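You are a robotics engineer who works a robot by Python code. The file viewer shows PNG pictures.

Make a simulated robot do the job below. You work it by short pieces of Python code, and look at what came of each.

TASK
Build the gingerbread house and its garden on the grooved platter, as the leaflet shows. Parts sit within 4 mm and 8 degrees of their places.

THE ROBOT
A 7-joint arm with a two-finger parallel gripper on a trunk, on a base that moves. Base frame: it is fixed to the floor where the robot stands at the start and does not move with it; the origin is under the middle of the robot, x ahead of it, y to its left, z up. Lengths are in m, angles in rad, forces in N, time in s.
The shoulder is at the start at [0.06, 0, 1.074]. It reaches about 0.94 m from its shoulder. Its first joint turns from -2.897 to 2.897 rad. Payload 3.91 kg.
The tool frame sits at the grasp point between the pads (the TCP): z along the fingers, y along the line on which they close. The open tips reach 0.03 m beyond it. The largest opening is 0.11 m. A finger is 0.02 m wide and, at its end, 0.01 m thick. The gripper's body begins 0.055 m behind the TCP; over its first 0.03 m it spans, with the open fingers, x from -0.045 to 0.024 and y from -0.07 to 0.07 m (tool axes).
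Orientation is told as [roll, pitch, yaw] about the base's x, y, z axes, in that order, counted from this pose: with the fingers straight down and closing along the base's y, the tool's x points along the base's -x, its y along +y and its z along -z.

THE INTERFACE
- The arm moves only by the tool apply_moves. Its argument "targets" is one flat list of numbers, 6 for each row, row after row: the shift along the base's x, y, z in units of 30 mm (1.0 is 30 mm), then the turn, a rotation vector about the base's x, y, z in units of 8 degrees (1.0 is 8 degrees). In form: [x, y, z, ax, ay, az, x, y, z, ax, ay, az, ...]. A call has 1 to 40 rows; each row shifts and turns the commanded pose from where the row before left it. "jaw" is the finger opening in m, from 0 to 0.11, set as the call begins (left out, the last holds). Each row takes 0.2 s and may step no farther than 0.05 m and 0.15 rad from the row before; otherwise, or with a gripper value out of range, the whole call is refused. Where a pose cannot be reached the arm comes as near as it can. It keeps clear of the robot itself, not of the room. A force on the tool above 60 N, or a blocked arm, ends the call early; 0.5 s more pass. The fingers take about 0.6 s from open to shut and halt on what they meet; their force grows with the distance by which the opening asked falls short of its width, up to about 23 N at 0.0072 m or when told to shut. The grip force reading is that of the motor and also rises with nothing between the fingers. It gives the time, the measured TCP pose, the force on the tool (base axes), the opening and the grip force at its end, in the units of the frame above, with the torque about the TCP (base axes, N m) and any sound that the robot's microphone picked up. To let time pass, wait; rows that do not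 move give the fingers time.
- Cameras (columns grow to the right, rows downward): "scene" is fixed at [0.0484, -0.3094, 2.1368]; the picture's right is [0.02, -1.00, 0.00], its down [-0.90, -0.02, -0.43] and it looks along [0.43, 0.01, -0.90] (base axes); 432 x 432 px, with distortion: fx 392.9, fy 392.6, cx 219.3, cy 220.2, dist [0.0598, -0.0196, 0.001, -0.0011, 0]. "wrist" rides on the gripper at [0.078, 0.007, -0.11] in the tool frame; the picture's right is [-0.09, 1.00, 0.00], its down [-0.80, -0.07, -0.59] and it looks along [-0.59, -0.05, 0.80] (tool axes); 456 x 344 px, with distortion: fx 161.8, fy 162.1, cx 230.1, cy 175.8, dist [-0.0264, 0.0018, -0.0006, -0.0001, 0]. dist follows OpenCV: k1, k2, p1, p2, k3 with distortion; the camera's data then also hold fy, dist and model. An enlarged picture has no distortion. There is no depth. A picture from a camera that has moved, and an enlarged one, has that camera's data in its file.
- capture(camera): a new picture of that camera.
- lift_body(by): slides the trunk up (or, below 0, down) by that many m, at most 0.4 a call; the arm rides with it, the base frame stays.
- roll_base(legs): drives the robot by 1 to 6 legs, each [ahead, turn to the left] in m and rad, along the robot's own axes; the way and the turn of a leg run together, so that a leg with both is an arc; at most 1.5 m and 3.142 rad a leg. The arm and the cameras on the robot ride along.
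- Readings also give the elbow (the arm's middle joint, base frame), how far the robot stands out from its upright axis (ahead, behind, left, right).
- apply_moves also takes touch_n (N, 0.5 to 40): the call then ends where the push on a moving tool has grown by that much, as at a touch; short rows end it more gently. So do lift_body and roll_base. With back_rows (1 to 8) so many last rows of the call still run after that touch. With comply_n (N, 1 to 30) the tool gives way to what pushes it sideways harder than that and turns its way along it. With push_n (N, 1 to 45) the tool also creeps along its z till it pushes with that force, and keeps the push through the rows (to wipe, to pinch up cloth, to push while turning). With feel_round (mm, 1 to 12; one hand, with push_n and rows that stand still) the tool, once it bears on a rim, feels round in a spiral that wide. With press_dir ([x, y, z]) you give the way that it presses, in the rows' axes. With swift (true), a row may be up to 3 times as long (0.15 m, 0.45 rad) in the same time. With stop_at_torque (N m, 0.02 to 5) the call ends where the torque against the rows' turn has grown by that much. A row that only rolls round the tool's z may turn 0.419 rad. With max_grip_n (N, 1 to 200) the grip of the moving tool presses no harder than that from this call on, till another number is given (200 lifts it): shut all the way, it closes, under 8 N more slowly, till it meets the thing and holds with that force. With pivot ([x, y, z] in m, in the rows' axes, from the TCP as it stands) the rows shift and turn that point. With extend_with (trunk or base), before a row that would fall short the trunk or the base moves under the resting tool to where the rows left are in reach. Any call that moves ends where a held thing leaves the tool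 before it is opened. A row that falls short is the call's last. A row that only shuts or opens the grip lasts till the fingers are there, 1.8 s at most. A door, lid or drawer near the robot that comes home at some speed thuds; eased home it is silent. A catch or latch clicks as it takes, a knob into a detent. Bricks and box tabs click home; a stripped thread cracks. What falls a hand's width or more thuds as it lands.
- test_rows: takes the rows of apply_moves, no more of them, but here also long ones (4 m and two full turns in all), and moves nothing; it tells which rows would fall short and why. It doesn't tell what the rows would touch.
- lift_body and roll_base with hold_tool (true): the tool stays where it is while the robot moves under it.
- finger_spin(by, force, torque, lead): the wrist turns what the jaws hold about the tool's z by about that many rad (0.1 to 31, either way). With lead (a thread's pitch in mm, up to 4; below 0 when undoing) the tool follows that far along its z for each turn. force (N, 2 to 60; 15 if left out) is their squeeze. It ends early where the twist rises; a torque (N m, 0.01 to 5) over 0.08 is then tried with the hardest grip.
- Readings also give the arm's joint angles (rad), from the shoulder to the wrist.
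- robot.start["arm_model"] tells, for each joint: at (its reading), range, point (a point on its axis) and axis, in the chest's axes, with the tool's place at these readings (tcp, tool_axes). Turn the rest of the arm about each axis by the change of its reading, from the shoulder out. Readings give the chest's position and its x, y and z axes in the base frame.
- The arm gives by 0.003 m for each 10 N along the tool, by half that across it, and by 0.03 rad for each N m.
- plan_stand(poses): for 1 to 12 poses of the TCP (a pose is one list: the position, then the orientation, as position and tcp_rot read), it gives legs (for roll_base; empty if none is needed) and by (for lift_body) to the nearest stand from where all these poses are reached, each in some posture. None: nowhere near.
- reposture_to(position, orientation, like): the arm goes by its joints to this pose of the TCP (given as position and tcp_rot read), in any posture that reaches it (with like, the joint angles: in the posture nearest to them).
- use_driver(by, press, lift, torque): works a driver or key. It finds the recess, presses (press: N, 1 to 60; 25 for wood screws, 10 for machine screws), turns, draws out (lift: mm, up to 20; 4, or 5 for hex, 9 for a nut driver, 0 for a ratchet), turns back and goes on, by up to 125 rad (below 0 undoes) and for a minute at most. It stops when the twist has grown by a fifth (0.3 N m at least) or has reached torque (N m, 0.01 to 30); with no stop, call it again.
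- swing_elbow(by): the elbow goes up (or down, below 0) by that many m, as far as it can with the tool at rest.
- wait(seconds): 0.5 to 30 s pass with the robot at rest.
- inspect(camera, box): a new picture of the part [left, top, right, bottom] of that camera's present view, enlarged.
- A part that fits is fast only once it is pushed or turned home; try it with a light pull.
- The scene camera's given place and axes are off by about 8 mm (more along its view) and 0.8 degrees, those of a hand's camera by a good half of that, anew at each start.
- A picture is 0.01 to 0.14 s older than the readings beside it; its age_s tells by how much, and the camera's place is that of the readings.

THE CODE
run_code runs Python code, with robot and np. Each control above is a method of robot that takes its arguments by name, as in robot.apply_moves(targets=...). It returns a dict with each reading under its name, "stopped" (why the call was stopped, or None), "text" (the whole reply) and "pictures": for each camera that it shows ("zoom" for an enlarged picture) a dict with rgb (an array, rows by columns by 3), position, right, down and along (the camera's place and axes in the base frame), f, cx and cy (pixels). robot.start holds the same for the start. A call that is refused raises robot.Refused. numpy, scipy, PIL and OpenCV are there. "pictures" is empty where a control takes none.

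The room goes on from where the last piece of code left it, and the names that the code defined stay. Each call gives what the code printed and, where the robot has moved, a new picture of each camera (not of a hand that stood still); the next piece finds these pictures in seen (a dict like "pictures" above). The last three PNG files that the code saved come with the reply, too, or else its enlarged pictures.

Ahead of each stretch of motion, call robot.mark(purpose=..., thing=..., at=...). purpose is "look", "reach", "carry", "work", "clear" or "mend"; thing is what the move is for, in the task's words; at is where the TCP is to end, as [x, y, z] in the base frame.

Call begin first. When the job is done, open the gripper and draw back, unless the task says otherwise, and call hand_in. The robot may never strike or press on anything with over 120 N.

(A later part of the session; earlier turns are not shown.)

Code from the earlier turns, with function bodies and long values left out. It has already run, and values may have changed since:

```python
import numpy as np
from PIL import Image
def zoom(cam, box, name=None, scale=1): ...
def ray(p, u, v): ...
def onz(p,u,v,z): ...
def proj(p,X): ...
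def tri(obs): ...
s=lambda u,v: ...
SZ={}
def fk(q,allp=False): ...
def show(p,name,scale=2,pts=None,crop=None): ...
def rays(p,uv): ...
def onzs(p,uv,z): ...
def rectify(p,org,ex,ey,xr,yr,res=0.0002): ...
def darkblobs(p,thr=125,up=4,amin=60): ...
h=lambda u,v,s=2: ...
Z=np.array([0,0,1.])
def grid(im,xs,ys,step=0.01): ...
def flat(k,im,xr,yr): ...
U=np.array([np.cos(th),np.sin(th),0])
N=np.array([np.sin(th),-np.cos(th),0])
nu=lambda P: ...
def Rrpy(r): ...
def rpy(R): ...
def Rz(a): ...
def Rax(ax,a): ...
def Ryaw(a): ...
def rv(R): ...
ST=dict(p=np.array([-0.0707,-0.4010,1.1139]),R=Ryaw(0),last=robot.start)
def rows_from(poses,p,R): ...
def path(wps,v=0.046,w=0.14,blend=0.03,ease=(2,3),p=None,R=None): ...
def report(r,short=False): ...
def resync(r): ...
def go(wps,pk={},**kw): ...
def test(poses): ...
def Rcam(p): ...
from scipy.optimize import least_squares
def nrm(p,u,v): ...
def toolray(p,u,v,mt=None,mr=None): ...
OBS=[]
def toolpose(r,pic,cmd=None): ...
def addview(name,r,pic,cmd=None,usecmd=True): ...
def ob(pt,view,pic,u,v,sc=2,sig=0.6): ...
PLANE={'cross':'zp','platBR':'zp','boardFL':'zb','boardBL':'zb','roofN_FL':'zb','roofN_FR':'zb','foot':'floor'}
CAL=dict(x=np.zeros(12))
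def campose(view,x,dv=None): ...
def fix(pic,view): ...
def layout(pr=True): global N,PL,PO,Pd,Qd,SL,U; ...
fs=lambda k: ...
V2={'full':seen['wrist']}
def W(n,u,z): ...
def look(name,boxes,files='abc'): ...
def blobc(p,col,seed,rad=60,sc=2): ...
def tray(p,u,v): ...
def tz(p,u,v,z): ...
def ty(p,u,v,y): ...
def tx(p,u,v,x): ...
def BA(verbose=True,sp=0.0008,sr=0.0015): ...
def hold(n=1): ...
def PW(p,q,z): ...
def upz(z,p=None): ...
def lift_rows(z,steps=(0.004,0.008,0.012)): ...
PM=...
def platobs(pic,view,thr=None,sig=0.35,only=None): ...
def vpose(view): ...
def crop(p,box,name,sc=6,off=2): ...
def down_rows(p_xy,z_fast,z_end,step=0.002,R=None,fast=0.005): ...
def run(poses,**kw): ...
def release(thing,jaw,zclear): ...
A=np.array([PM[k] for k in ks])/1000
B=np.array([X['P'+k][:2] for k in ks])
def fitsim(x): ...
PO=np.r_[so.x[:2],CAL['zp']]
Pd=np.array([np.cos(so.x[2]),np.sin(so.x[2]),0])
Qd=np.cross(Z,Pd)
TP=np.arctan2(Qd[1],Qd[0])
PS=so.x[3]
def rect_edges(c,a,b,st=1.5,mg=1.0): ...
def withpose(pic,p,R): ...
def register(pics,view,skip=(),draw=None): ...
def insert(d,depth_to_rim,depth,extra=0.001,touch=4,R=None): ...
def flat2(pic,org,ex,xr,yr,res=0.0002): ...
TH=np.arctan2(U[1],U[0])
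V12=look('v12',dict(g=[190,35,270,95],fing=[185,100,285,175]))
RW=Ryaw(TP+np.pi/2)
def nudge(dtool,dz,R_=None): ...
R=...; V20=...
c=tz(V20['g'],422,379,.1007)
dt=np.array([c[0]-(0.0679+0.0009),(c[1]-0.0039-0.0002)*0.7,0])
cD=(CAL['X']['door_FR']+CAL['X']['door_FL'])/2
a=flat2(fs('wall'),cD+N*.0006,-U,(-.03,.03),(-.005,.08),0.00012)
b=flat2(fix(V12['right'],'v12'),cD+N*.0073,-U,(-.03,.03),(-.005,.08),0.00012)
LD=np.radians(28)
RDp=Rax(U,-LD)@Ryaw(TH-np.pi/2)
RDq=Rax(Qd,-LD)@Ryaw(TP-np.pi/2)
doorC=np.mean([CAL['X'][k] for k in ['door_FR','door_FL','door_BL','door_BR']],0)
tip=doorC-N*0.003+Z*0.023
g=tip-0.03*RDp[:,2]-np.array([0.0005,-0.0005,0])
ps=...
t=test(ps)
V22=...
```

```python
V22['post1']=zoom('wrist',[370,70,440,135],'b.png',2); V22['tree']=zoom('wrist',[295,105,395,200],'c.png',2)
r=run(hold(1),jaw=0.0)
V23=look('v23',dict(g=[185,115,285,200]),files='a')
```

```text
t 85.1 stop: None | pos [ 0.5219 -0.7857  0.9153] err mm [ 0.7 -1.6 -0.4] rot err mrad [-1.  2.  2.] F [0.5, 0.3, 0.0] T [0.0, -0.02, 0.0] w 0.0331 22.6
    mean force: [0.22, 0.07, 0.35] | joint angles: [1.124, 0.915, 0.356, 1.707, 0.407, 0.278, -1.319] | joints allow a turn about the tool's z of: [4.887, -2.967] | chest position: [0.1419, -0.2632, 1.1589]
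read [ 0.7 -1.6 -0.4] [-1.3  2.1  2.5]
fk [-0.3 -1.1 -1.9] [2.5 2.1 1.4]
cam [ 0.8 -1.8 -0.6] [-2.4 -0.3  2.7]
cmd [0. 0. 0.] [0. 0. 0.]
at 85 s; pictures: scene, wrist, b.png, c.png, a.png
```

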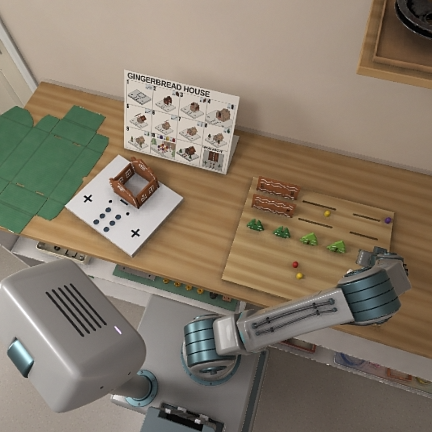

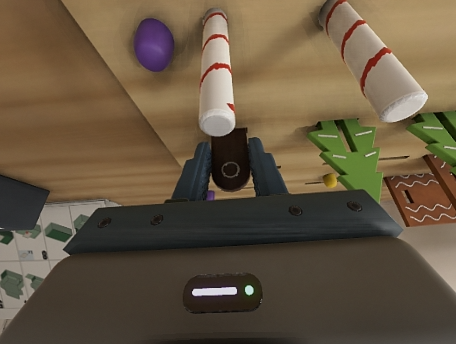

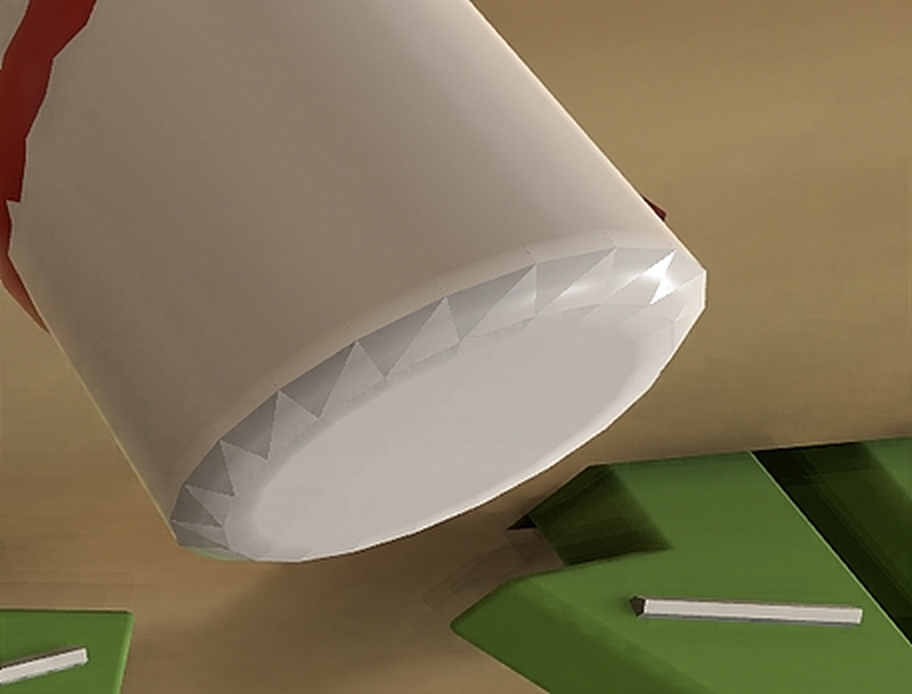

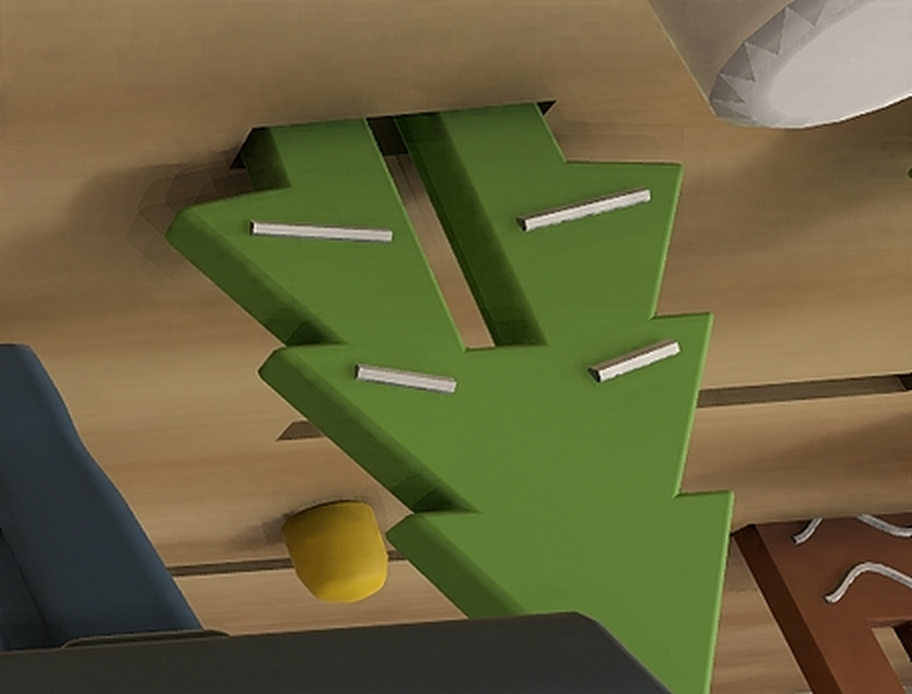

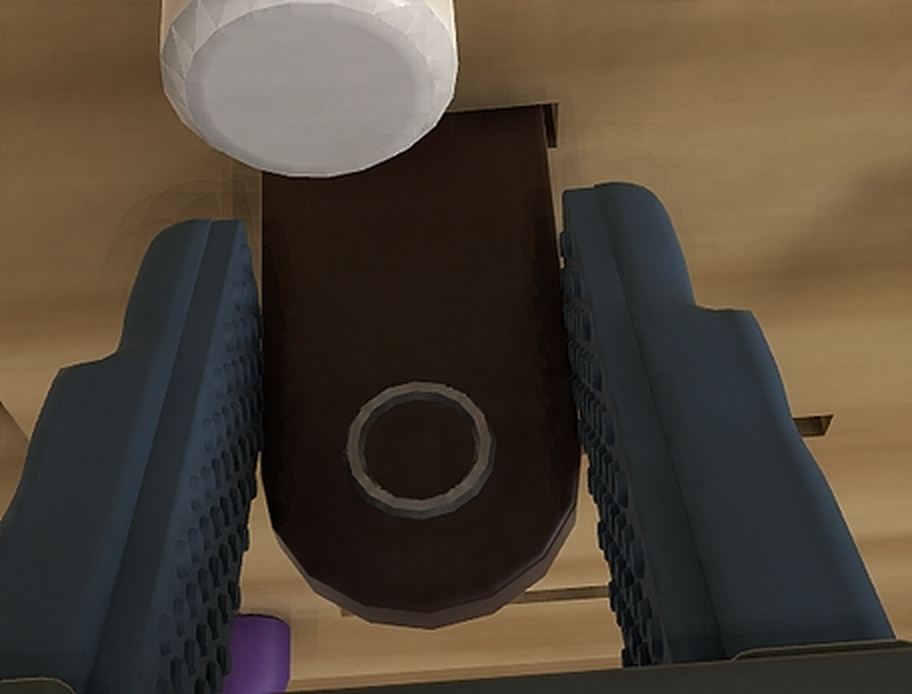

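```python
ob('door_FL','v22',V22['g'],629,324); ob('door_BL','v22',V22['g'],628,378); ob('door_BR','v22',V22['g'],269,409,sig=1)
ob('L2_FL','v22',V22['tree'],557,99); ob('L2_FR','v22',V22['tree'],251,128); ob('L2_FL','s',SZ['treeL'],523,365); ob('L2_FR','s',SZ['treeL'],656,401); PLANE['L2_FL']=PLANE['L2_FR']='zb'
ob('gabN_BR','v22',V22['tree'],276,441,sig=1); ob('gabN_FR','v22',V22['tree'],293,421,sig=1)
ob('post1top','v22',V22['post1'],445,438,sig=4); ob('post2top','v22',V22['g'],333,308,sig=3); ob('post2top','s',SZ['post'],600,253,sig=1); ob('post2top','v2',V2['post'],322,28,sig=2)
BA(False)
p22,R22=vpose('v22'); print(p22-ST['p'],rv(R22@ST['R'].T))
doorC=np.mean([CAL['X'][k] for k in ['door_FR','door_FL','door_BL','door_BR']],0)
db=R22.T@(doorC-Z*0.011-p22); print('door bottom in tool',db,'up',R22.T@Z)
for k in ['post1top','post2top','L2_FL','L2_FR']: print(k,nu(CAL['X'][k]))
db[1]=0.0002
BI=np.array([0.0009,-0.0008,0.0003])
tgt=PW(-0.068,0,PO[2]+0.004)-RDq@db-BI
robot.mark(purpose='carry',thing='door',at=list(tgt-Z*0.02))
l=lift_rows(0)
ps=l+path([(W(0.70,-0.60,1.035),RDp),(W(0.66,-0.10,1.035),Rz(-0.2)@RDp),(tgt-Pd*0.02+Z*0.05-Qd*0.02,RDq),(tgt-Pd*0.006+Z*0.012,RDq),(tgt,RDq)],p=l[-1][0],R=l[-1][1],ease=(1,5),blend=0.02,v=0.044)
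print(len(ps)); t=test(ps)
for P,Q in ps[-10:]: P=P+Q@db; print(np.round([(P-PO)@Pd*1000,(P-PO)@Qd*1000,(P[2]-PO[2])*1000],1),end=' ')
```

```text
cost 23.9 n 143 scene [-0.2 -3.   5.7 11.2 -6.  -7.2] wrist [-0.9  1.6 11.2 -9.1  4.8  7.6] sd [0.2 0.7 1.  1.4 1.2 1. ] zp zb [0.8754 0.8658] [0.0014 0.0012] fing [-0.34  0.18  0.94]
finger res [-0.5  0.6  0.3 -0.6 -0.3 -0.   0.   0.6  0.  -0.5  0.1  0.1]
v0 [-0.1  0.1  0.   0.4  0.3  0.2]
v1 [-0.  -0.2 -0.4  0.2  0.2 -0.2]
v10 [ 0.3 -0.   0.1  0.2 -0.2  0.1]
v12 [ 0.   0.   0.7  0.   0.2 -0.5]
v18 [-0.7 -0.2 -0.  -0.1  0.2 -0.1]
v2 [ 0.4  0.1  0.5 -0.  -0.6  1.1]
v22 [ 0.3  0.5  0.  -0.1 -0.4  0.3]
v3 [ 0.2 -0.3 -0.4 -0.2 -0.5 -0. ]
v4 [-0.1 -0.2 -0.  -0.1  0.  -0. ]
v5 [-0.3  0.1  0.2  0.1  0.3  0.2]
v6 [-0.1  0.2 -0.4 -0.1 -0.3 -0.7]
v8 [-0.1 -0.2 -0.2 -0.2 -0.   0.1]
[ 0.0007 -0.001  -0.0005] [-0.0012  0.0008  0.0026]
door bottom in tool [0.0136 0.0003 0.0611] up [-0.469  -0.0014 -0.8832]
post1top [ 0.6398 -0.5616  0.9354]
post2top [ 0.6405 -0.6218  0.9346]
L2_FL [ 0.7206 -0.4979  0.8659]
L2_FR [ 0.7209 -0.5366  0.8658]
29
every row is in reach
[  -3.7 -224.5   83.2] [ -20.2 -184.8   77.5] [ -36.8 -145.2   71.8] [ -53.4 -105.5   66. ] [-70.  -65.8  60.3] [-83.3 -33.1  55. ] [-84.2 -13.5  40.7] [-77.5  -4.6  22.7] [-72.4   0.1  10.2] [-69.2   0.1   3.7]
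at 85 s; pictures: scene, wrist
```

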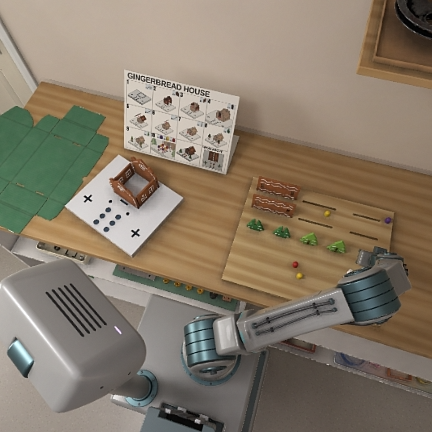

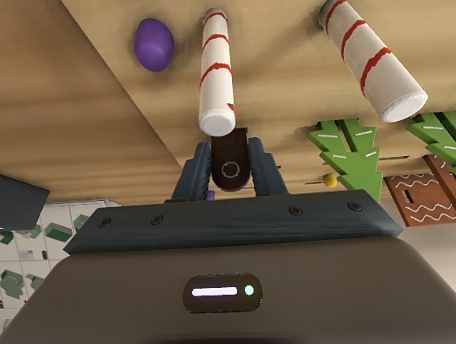

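```python
off=tgt-PW(-0.068,0,PO[2]+0.004)
ps=l+path([(W(0.695,-0.61,1.035),RDp),(W(0.60,0.0,1.03),Rz(-0.25)@RDp),(tgt-Pd*0.04+Z*0.045-Qd*0.04,RDq),(tgt-Pd*0.008+Z*0.012,RDq),(tgt,RDq)],p=l[-1][0],R=l[-1][1],ease=(1,5),blend=0.015,v=0.044)
t=test(ps)
tr=np.array([[(P+Q@db-PO)@Pd*1000,(P+Q@db-PO)@Qd*1000,((P+Q@db)[2]-PO[2])*1000] for P,Q in ps]); print(np.round(tr[-10:],1).tolist())
near=(tr[:,1]>-130); assert tr[near,0].max()<-68.5
if 'every row is in reach' in t['text']:
    r=run(ps)
    V24=look('v24',dict(g=[190,95,270,155],wide=[90,0,370,200]),files='ab')
    p,R=register([V24['wide'],V24['g']],'v24',draw='c.png',skip=('gR','gF','wR','wL'))
    b=p+R@db; print('door bottom',np.round([(b-PO)@Pd*1000,(b-PO)@Qd*1000,(b[2]-PO[2])*1000],2))
```

```text
would fall short: row 16 (row 16: joint 4 at its end (1 is at the shoulder); short by 0.043 m and 0.017 rad; another posture of the arm reaches the last pose; with extend_with the robot looks for a place from which the rows are in reach)
[[-56.7, -230.0, 87.6], [-67.8, -189.8, 79.4], [-78.9, -149.7, 71.2], [-89.9, -109.5, 63.0], [-101.0, -69.4, 54.7], [-105.2, -37.8, 45.6], [-92.1, -18.4, 31.0], [-80.8, -5.4, 19.0], [-73.1, 0.1, 9.6], [-69.2, 0.1, 3.7]]
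at 85 s; pictures: scene, wrist
```

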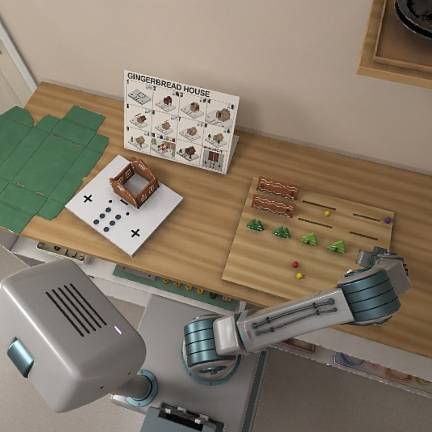

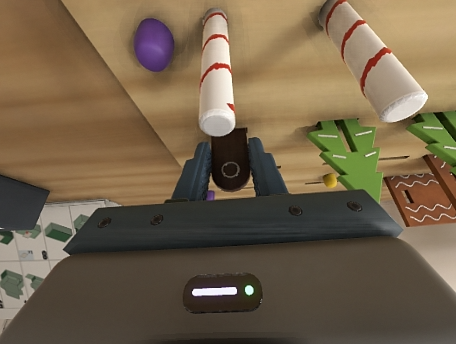

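```python
ps=l+path([(W(0.705,-0.61,1.04),RDp),(W(0.73,-0.22,1.05),Rax(U,-LD*0.5)@Ryaw(TH-np.pi/2-0.12)),(W(0.635,0.06,1.0),Rax(Qd,-LD*0.85)@Ryaw(TP-np.pi/2)),(tgt-Pd*0.035+Z*0.04-Qd*0.04,RDq),(tgt-Pd*0.008+Z*0.012,RDq),(tgt,RDq)],p=l[-1][0],R=l[-1][1],ease=(1,5),blend=0.015,v=0.044)
t=test(ps)
tr=np.array([[(P+Q@db-PO)@Pd*1000,(P+Q@db-PO)@Qd*1000,((P+Q@db)[2]-PO[2])*1000] for P,Q in ps]); print(np.round(tr[-12:],1).tolist())
print([np.round(nu(P+Q@db),3).tolist() for P,Q in ps[:18]])
near=(tr[:,1]>-130); assert tr[near,0].max()<-68.5
if 'every row is in reach' in t['text']:
    r=run(ps)
    V24=look('v24',dict(g=[190,95,270,155],wide=[90,0,370,200]),files='ab')
    p,R=register([V24['wide'],V24['g']],'v24',draw='c.png',skip=('gR','gF','wR','wL'))
    b=p+R@db; print('door bottom',np.round([(b-PO)@Pd*1000,(b-PO)@Qd*1000,(b[2]-PO[2])*1000],2))
```

```text
every row is in reach
[[32.3, -289.8, 83.0], [7.5, -257.0, 76.1], [-17.4, -224.2, 69.2], [-40.9, -190.5, 62.6], [-57.6, -151.8, 57.6], [-73.8, -112.8, 52.7], [-90.1, -73.7, 47.9], [-100.5, -41.9, 42.5], [-91.0, -20.4, 30.1], [-80.5, -5.9, 18.8], [-73.2, 0.1, 9.7], [-69.2, 0.1, 3.7]]
[[0.724, -0.621, 0.859], [0.724, -0.621, 0.867], [0.724, -0.621, 0.879], [0.724, -0.619, 0.901], [0.722, -0.614, 0.943], [0.722, -0.602, 0.978], [0.723, -0.56, 0.98], [0.724, -0.517, 0.981], [0.725, -0.474, 0.982], [0.726, -0.431, 0.983], [0.727, -0.388, 0.984], [0.728, -0.345, 0.984], [0.73, -0.302, 0.986], [0.731, -0.258, 0.986], [0.73, -0.216, 0.986], [0.719, -0.176, 0.98], [0.707, -0.137, 0.973], [0.694, -0.097, 0.966]]
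t 91.6 stop: None | pos [0.7136 0.0707 0.9387] err mm [ 1.2 -1.  -1. ] rot err mrad [ 1.  1. -0.] F [-0.6, -0.7, -0.7] T [0.01, -0.03, 0.0] w 0.0331 23.0
    joint angles: [-1.412, 1.056, -0.651, 1.463, 0.122, 0.649, 1.328] | joints allow a turn about the tool's z of: [2.269, -5.061] | chest position: [0.1421, -0.2628, 1.1592]
read [ 1.2 -1.  -1. ] [ 1.   1.4 -0.1]
fk [ 0.4 -1.3 -1.9] [0.5 0.7 0.7]
cam [ 0.7  0.6 -2.5] [ 0.2 -0.7  1.1]
cmd [0. 0. 0.] [0. 0. 0.]
reg n 215 med res mm 0.07 dx [ 0.83 -0.22  0.45  1.39  1.31 -0.79 -0.1 ] | actual-cmd [ 1.59 -0.79 -1.36] [ 1.9  1.8 -0.2]
door bottom [-67.59   0.43   2.3 ]
at 92 s; pictures: scene, wrist, a.png, b.png, c.png
```

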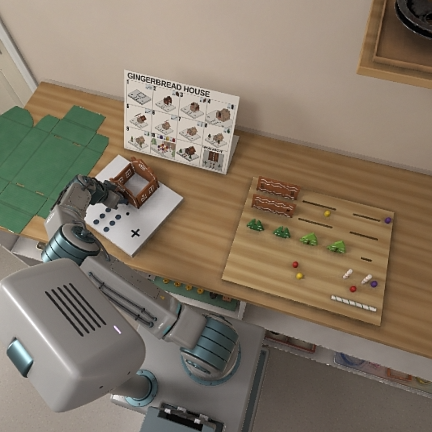

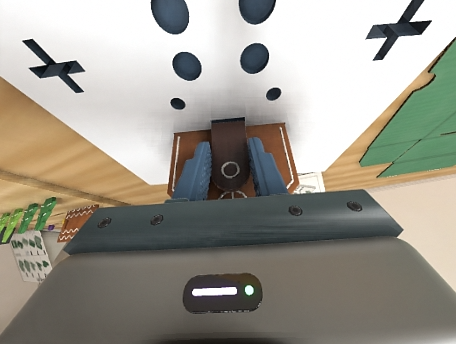

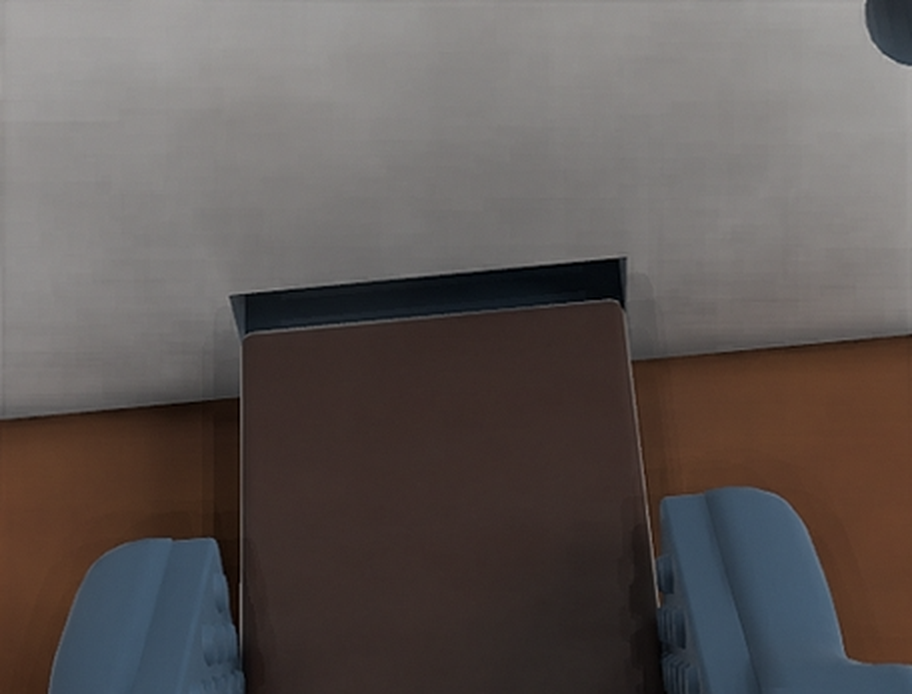

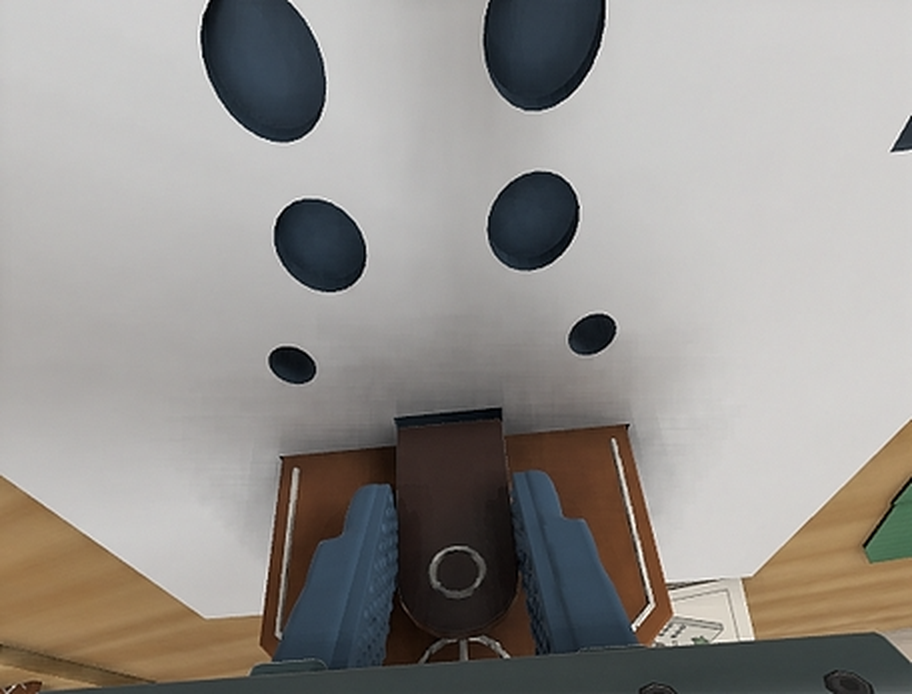

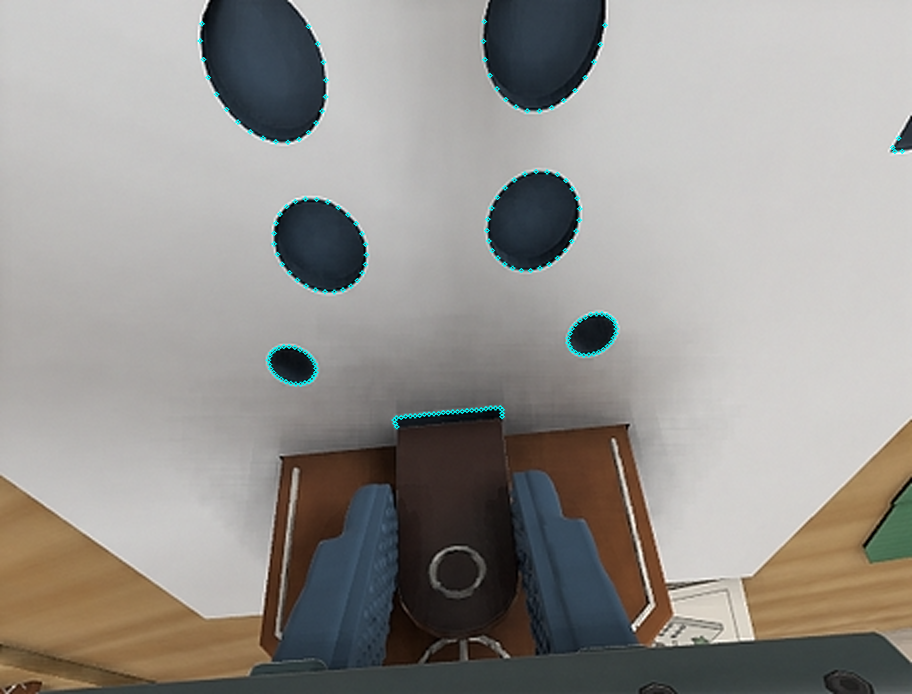

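```python
def pq(X): return np.round([(X-PO)@Pd*1000,(X-PO)@Qd*1000,(X[2]-PO[2])*1000],2)
def onplane(pic,u,v,X0,n):
    o,d=ray(pic,*h(u,v)); return o+d*((X0-o)@n)/(d@n)
q=withpose(V24['g'],p,R)
for P0 in [-.071,-.070,-.069]:
    print([pq(onplane(q,u,v,PW(P0,0,0),Pd)) for u,v in [(242,336),(624,299),(430,316),(241,600),(648,600)]])
print([pq(onz(q,*h(u,v),PO[2])) for u,v in [(230,296),(627,257)]])
V24['g2']=zoom('wrist',[185,115,285,200])
a=V23['g']['rgb'].astype(float); b=V24['g2']['rgb'].astype(float)
nm=lambda x:np.clip((x/np.percentile(x[100:300,140:280],95))**0.7*200,0,255).astype(np.uint8)
Image.fromarray(np.hstack([nm(a)[:,100:330],nm(b)[:,100:330]])).resize((1150,867),Image.BICUBIC).save('a.png')
q22=withpose(V23['g'],p22,R22)
print([np.round(nu(onplane(q22,u,v,doorC-N*0.0034,N)-doorC)*1000,2) for u,v in [(262,250),(556,250),(261,440),(577,440),(420,449),(430,612)]])
```

```text
[array([-71.  , -16.41,   3.99]), array([-71.  ,  17.16,   3.91]), array([-71.  ,   0.2 ,   3.75]), array([-71.  , -16.51,  32.02]), array([-71.  ,  16.25,  35.48])]
[array([-70.  , -16.59,   3.03]), array([-70.  ,  17.25,   2.96]), array([-70.  ,   0.15,   2.79]), array([-70.  , -16.69,  31.3 ]), array([-70.  ,  16.33,  34.78])]
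[array([-69.  , -16.78,   2.08]), array([-69.  ,  17.34,   2.01]), array([-69.  ,   0.11,   1.83]), array([-69.  , -16.88,  30.57]), array([-69.  ,  16.41,  34.09])]
[array([-71.8 , -17.33,   0.  ]), array([-71.89,  17.77,   0.  ])]
[array([ -3.4, -16.9,  16.9]), array([-3.4, 16.2, 20.3]), array([ -3.4, -17. ,  41.3]), array([-3.4, 16.1, 44.2]), array([-3.4, -0.2, 43.8]), array([-3.4, -0.1, 62. ])]
at 92 s; pictures: a.png
```

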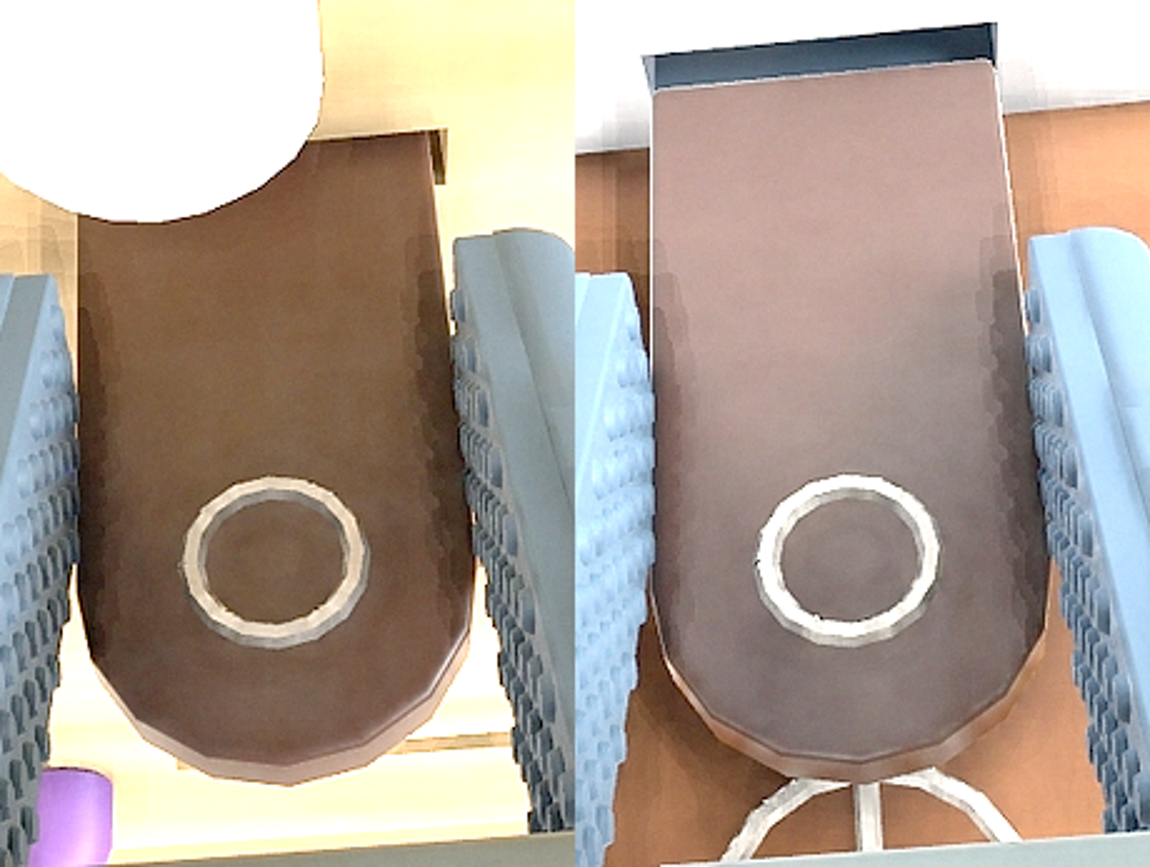

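```python
r=insert(-Pd*0.0004-Qd*0.0001,0.0035,0.016,touch=3)
V25=look('v25',dict(g=[185,115,285,200],wide=[90,0,370,200]),files='a')
p,R=register([V25['wide']],'v25',skip=('gR','gF','wR','wL'))
print('door bottom',pq(p+R@db))
```

```text
t 94.2 stop: stopped in row 9: the force on the tool changed by as much as was asked; the commanded pose now lies on the row's line, as far along as the tool got | pos [0.7123 0.072  0.9198] err mm [ 0.3  0.1 -1. ] rot err mrad [-1.  2. -1.] F [-1.2, -0.7, 0.6] T [-0.03, -0.04, -0.01] w 0.0331 22.8
read [ 0.3  0.1 -1. ] [-1.1  1.6 -1. ]
fk [-0.2 -1.3 -3.1] [-2.4  2.2 -0.2]
cam [ 0.4 -0.  -1.6] [-2.  -0.6 -0.6]
cmd [0. 0. 0.] [0. 0. 0.]
reg n 162 med res mm 0.042 dx [ 1.44  0.49  0.69  0.61 -0.52  0.56 -0.03] | actual-cmd [ 1.62  0.09 -1.21] [-1.2  0.5 -0.1]
door bottom [-68.31   0.96 -16.41]
at 94 s; pictures: scene, wrist, a.png
```

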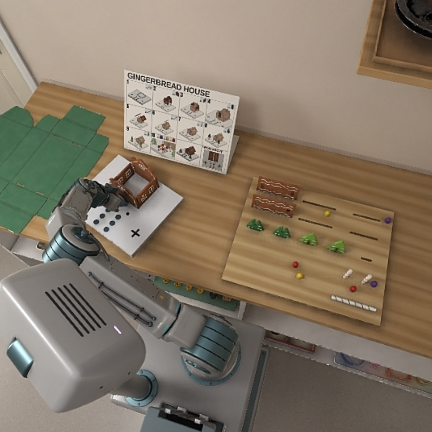

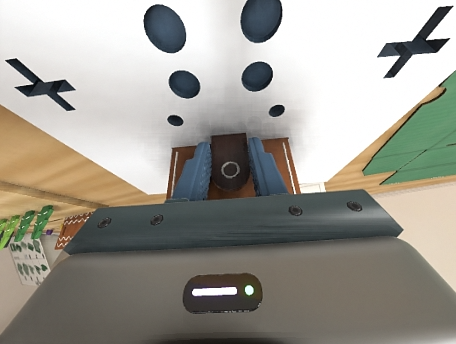

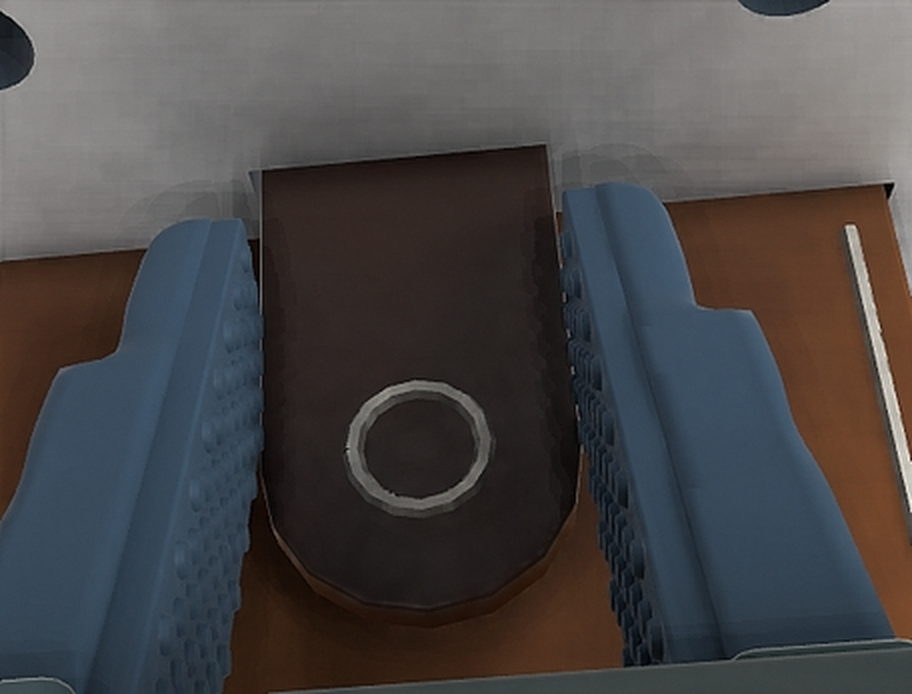

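```python
platobs(V24['wide'],'v24',110); platobs(V25['wide'],'v25',110)
V25['wide2']=zoom('wrist',[0,0,456,200])
release('door',0.05,1.0)
RR=Ryaw(TH-np.pi)
g=W(0.8848,-0.2721,0.955)-np.array([0.0005,-0.0008,0])
robot.mark(purpose='reach',thing='roof panel',at=list(g))
p0=ST['p']; back=p0-ST['R'][:,2]*0.06
ps=path([(back,ST['R']),(W(0.66,0.06,1.05),Rax(Qd,-LD*0.5)@Ryaw(TP-np.pi/2-0.4)),(upz(1.03,g)+U*0.01,RR),(g,RR)],ease=(2,4),blend=0.02)
print(len(ps)); t=test(ps)
tr=np.array([pq(P+0.03*Q[:,2]) for P,Q in ps]); print(np.round(tr[:12]).tolist())
if 'every row is in reach' in t['text']:
    r=run(ps[:5]+ps[5:],jaw=0.045)
    V26=look('v26',dict(g=[190,15,270,75],wide=[180,0,400,200]))
```

```text
v24 pR [-96.  -42.2] 129; v24 pL [-96.1  41.5] 128; v24 dR0 [-125.9  -24.3] 318; v24 dL0 [-126.    23.6] 319; 
v25 pR [-96.3 -43.1] 129; v25 pL [-96.4  40.6] 128; v25 dR0 [-126.3  -25.1] 320; v25 dL0 [-126.3   22.7] 320; v25 dR1 [-156.2  -25.1] 319; 
t 94.8 stop: None | pos [0.7123 0.0724 0.9195] err mm [ 0.3  0.5 -1.3] rot err mrad [-0. -0.  1.] F [0.0, -0.2, 0.1] T [-0.02, 0.03, 0.01] w 0.0502 0.2
    mean force: [-0.05, -0.53, 0.31] | joint angles: [-1.408, 1.093, -0.642, 1.452, 0.129, 0.628, 1.34] | joints allow a turn about the tool's z of: [2.269, -5.061] | chest position: [0.142, -0.2628, 1.1592]
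20
every row is in reach
[[-79.0, -0.0, 32.0], [-92.0, -1.0, 57.0], [-90.0, -24.0, 81.0], [-74.0, -62.0, 96.0], [-58.0, -99.0, 110.0], [-43.0, -136.0, 125.0], [-26.0, -173.0, 140.0], [2.0, -203.0, 144.0], [37.0, -229.0, 141.0], [72.0, -254.0, 139.0], [107.0, -280.0, 136.0], [142.0, -305.0, 134.0]]
t 99.2 stop: None | pos [ 0.7844 -0.4935  0.955 ] err mm [ 1.5 -1.2  0. ] rot err mrad [2. 1. 1.] F [0.1, 0.5, 0.3] T [0.01, 0.02, 0.01] w 0.0453 0.0
    joint angles: [-0.243, 1.026, -0.593, 1.318, 0.614, 0.983, 1.103] | joints allow a turn about the tool's z of: [2.094, -5.061] | chest position: [0.142, -0.2629, 1.1587]
read [ 1.5 -1.2  0. ] [2.5 1.4 1.2]
fk [ 1.6 -1.7 -0.4] [2.3 2.  2.6]
cam [ 3.  -0.  -0.2] [1.2 3.1 2.7]
cmd [0. 0. 0.] [0. 0. 0.]
at 99 s; pictures: scene, wrist, a.png, b.png
```

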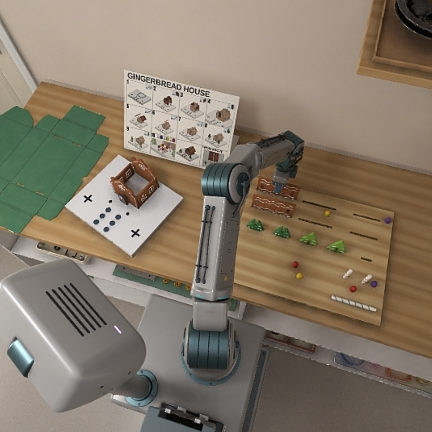

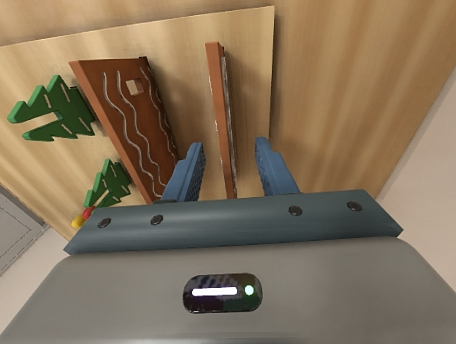

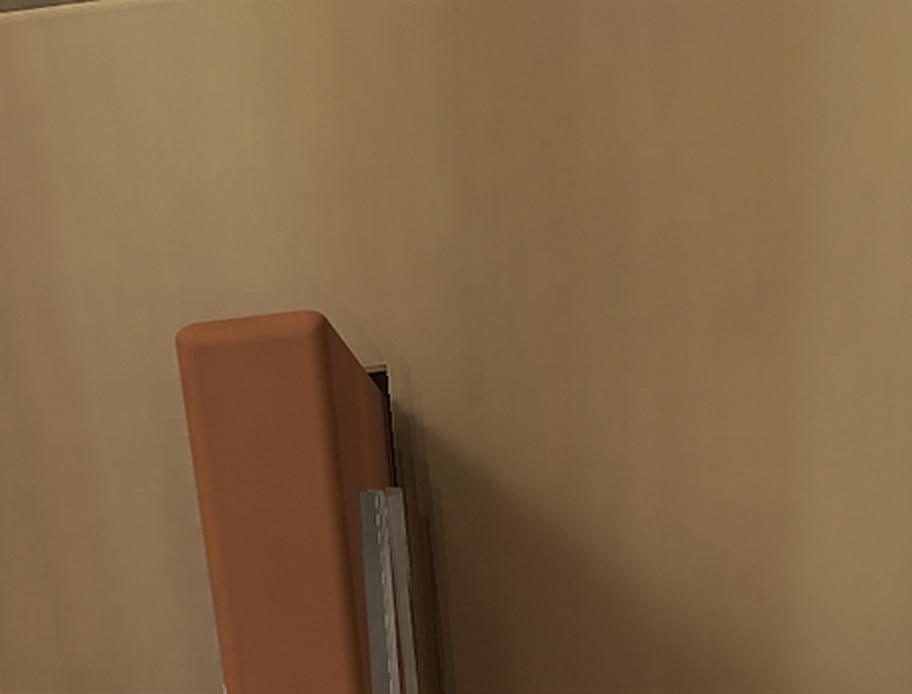

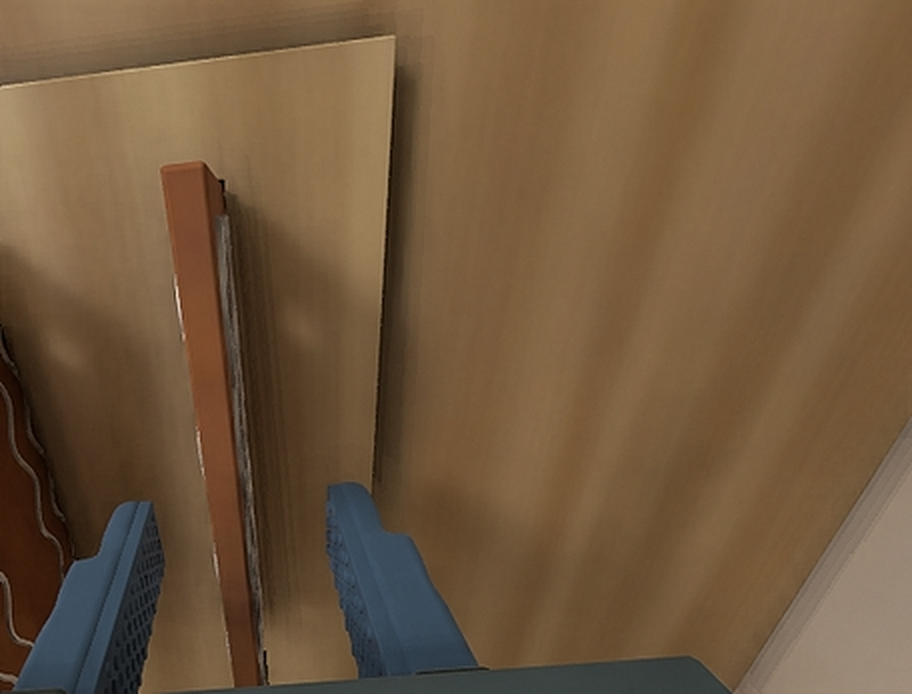

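```python
V26['roofN']=zoom('wrist',[55,45,200,205]); V26['hole']=zoom('wrist',[60,45,170,125]); V26['tree']=zoom('wrist',[0,60,140,230])
print(tz(V26['g'],177,330,0.0),tz(V26['g'],328,315,0.0),tz(V26['g'],387,365,.089))
r=run([(ST['p']-0.0015*N,ST['R'])],jaw=0.022)
r=run(hold(1),jaw=0.0)
V27=look('v27',dict(g=[190,15,270,75]),files='a')
V27['hole']=zoom('wrist',[60,45,170,125],'b.png',2); V27['wide']=zoom('wrist',[50,0,330,210],'c.png',2)
```

```text
[ 0.0755 -0.005   0.    ] [0.0754 0.0016 0.    ] [0.077  0.0024 0.089 ]
t 99.9 stop: None | pos [ 0.7834 -0.4939  0.9553] err mm [ 1.9 -2.   0.3] rot err mrad [2. 1. 1.] F [0.5, 0.4, 0.4] T [0.01, 0.01, -0.02] w 0.0219 0.0
    joint angles: [-0.243, 1.021, -0.593, 1.328, 0.614, 0.979, 1.1] | joints allow a turn about the tool's z of: [2.094, -5.061] | chest position: [0.1421, -0.263, 1.1587]
t 100.9 stop: None | pos [ 0.7835 -0.4939  0.9552] err mm [ 2.  -2.   0.2] rot err mrad [2. 1. 1.] F [0.1, 0.9, 0.2] T [-0.02, 0.02, -0.02] w 0.0065 22.6
    mean force: [0.19, -0.17, -0.04] | joint angles: [-0.243, 1.021, -0.593, 1.326, 0.614, 0.979, 1.1] | joints allow a turn about the tool's z of: [2.094, -5.061] | chest position: [0.1421, -0.263, 1.1587]
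read [ 2.  -2.   0.2] [2.5 1.4 1.2]
fk [ 1.5 -2.8  0.5] [2.1 0.6 1.7]
cam [ 1.6 -1.4 -0.2] [1.4 3.1 1.3]
cmd [0. 0. 0.] [0. 0. 0.]
at 101 s; pictures: scene, wrist, a.png, b.png, c.png
```

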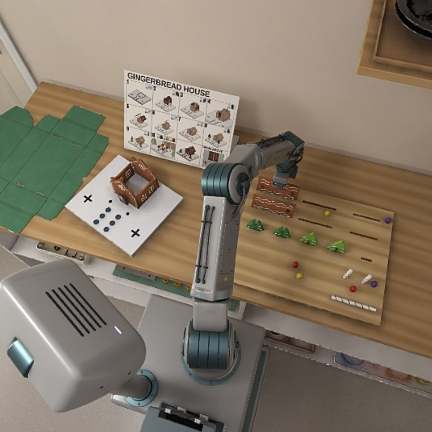

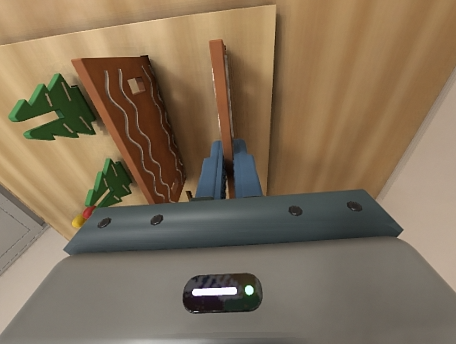

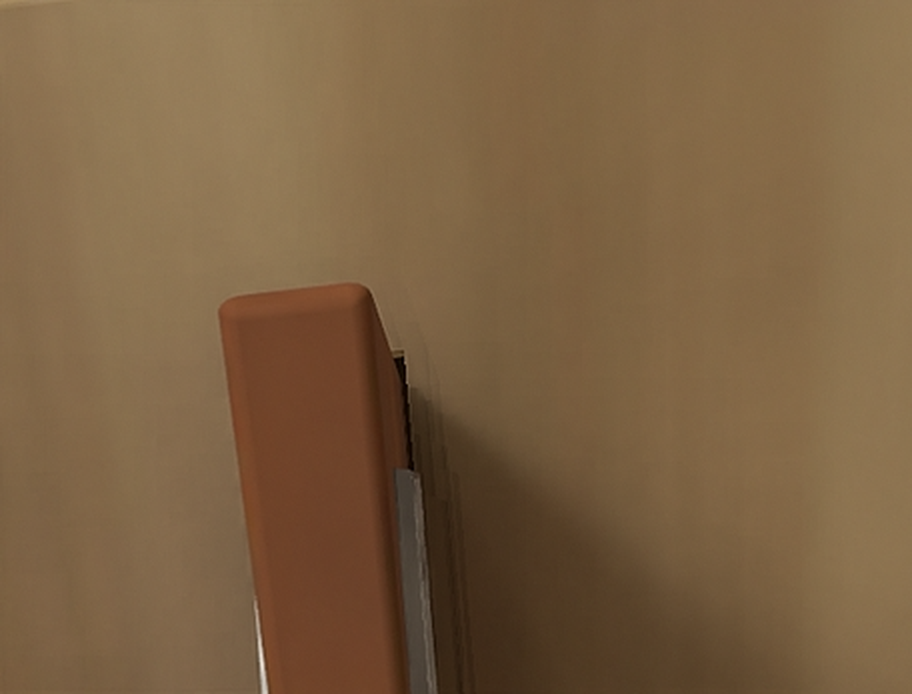

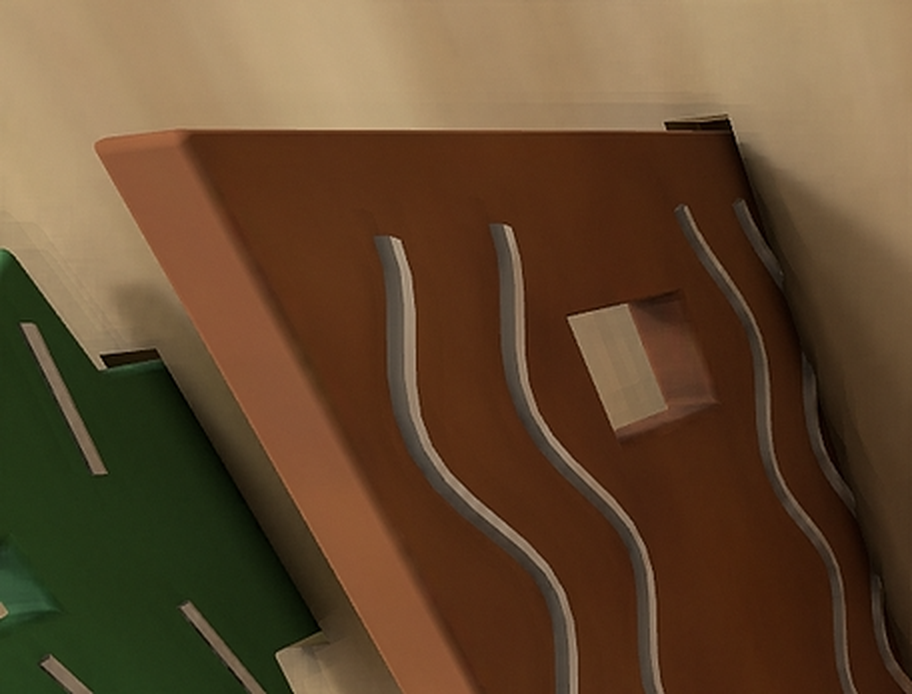

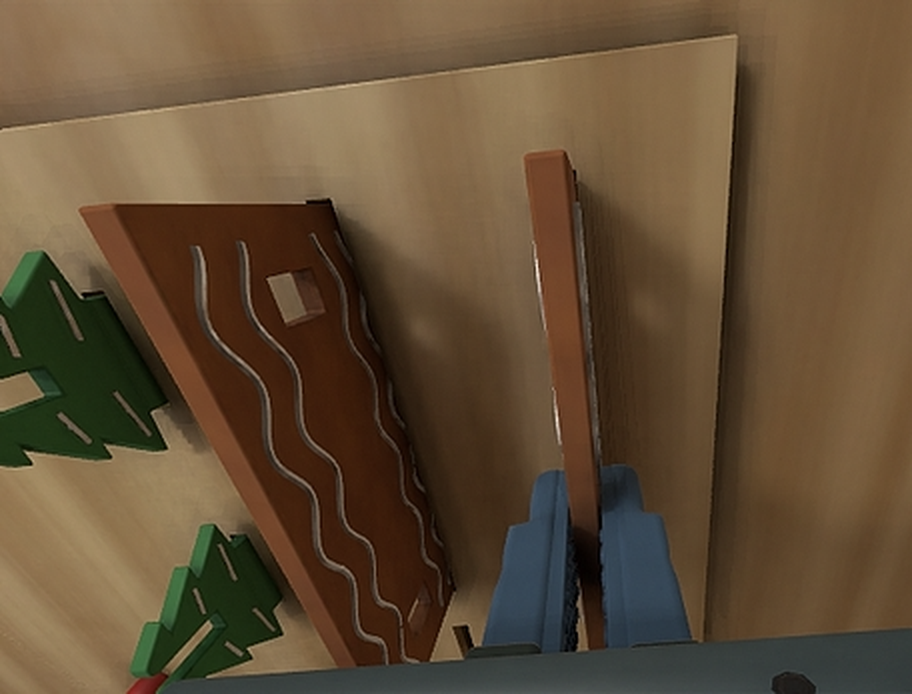

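```python
ob('roofN_FL','v27',V27['hole'],665,122); ob('boardBL','v27',V27['wide'],737,34); ob('D1_FL','v27',V27['hole'],100,355); ob('D1_FL','s',SZ['roof'],66,748); PLANE['D1_FL']='zb'
ob('roofN_BL','v27',V27['hole'],729,114); PLANE['roofN_BL']='zb'
BA(False); layout(False)
def refit_platter():
    global PO,Pd,Qd,TP,PS,A,B
    X=CAL['X']; ks=[k for k in PM if 'P'+k in X]
    A=np.array([PM[k] for k in ks])/1000; B=np.array([X['P'+k][:2] for k in ks])
    so=least_squares(fitsim,[PO[0],PO[1],-0.6,1]); print('platter',so.x,np.abs(so.fun).max())
    PO=np.r_[so.x[:2],CAL['zp']]; Pd=np.array([np.cos(so.x[2]),np.sin(so.x[2]),0]); Qd=np.cross(Z,Pd); TP=np.arctan2(Qd[1],Qd[0]); PS=so.x[3]
refit_platter()
p27,R27=vpose('v27'); X=CAL['X']
for k in ['roofN_FL','roofN_BL','roofN_FR']: print(k,nu(X[k]))
cR=(X['roofN_FL']+X['roofN_FR'])/2+N*0.0039
a=flat2(fix(V27['hole'],'v27'),cR+N*.0034,-U,(-.085,-.02),(-.005,.1),0.00015); b=flat2(fix(V27['wide'],'v27'),cR+N*.0034,-U,(-.085,.085),(-.005,.1),0.00015)
Image.fromarray(np.hstack([a,b])).save('a.png')
SZ['h3']=zoom('scene',[104,148,168,212])
pts=[PW(p_/1000,q_/1000,PO[2]+h_/1000) for p_ in [-58.4,-51.6,51.6,58.4] for q_,h_ in [(-60,69.5),(60,69.5),(-3,126.3),(3,126.3),(38.6,110.5),(-38.6,110.5),(50.2,99.3),(-50.2,99.3)]]
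show(SZ['h3'],'b.png',3,proj(fs('h3'),np.array(pts)))
print('end',tz(V27['g'],295,289,0.0),tz(V27['g'],220,310,0.0),tz(V27['g'],373,295,0.0), 'top z in tool', (R27.T@(upz(CAL['zb']+0.089,p27)-p27))[2])
```

```text
cost 27.1 n 157 scene [-0.5 -3.2  6.5 10.8 -5.8 -7.6] wrist [-0.9  1.4 11.6 -8.8  5.   7.3] sd [0.2 0.7 0.8 1.3 1.1 0.9] zp zb [0.8749 0.8654] [0.001 0.001] fing [-0.35  0.56  0.9 ]
finger res [-0.6  0.5  0.2 -0.7 -0.3  0.1  0.   0.7  0.1 -0.6 -0.   0.1]
v0 [-0.1  0.1 -0.   0.2  0.2  0.1]
v1 [-0.1 -0.2 -0.5  0.1  0.3 -0.3]
v10 [ 0.  -0.1  0.   0.1 -0.1  0.2]
v12 [ 0.1  0.1  0.7  0.   0.2 -0.6]
v18 [-0.7 -0.1 -0.  -0.   0.2 -0.1]
v2 [ 0.5  0.2  0.5  0.  -0.6  1.1]
v22 [ 0.1  0.5 -0.  -0.1 -0.4  0.4]
v24 [ 0.1  0.   0.2  0.1 -0.  -0.2]
v25 [ 0.8  0.6  0.2  0.2 -0.1 -0. ]
v27 [ 0.1 -0.6  0.  -0.2  0.1  0.6]
v3 [ 0.2 -0.3 -0.4 -0.1 -0.4 -0. ]
v4 [-0.1 -0.1 -0.  -0.1  0.  -0. ]
v5 [-0.6  0.   0.1  0.   0.3  0.3]
v6 [-0.4  0.1 -0.6 -0.1 -0.2 -0.6]
v8 [-0.1 -0.1 -0.2 -0.1 -0.   0.1]
platter [ 0.7824  0.0227 -0.6086  1.0003] 0.00012177826570203276
roofN_FL [ 0.8059 -0.1963  0.8654]
roofN_BL [ 0.8138 -0.1962  0.8654]
roofN_FR [ 0.8058 -0.3486  0.8654]
end [0.0762 0.0003 0.    ] [ 0.0758 -0.003   0.    ] [0.0757 0.0037 0.    ] top z in tool 0.0008031966144311218
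at 101 s; pictures: a.png, b.png
```

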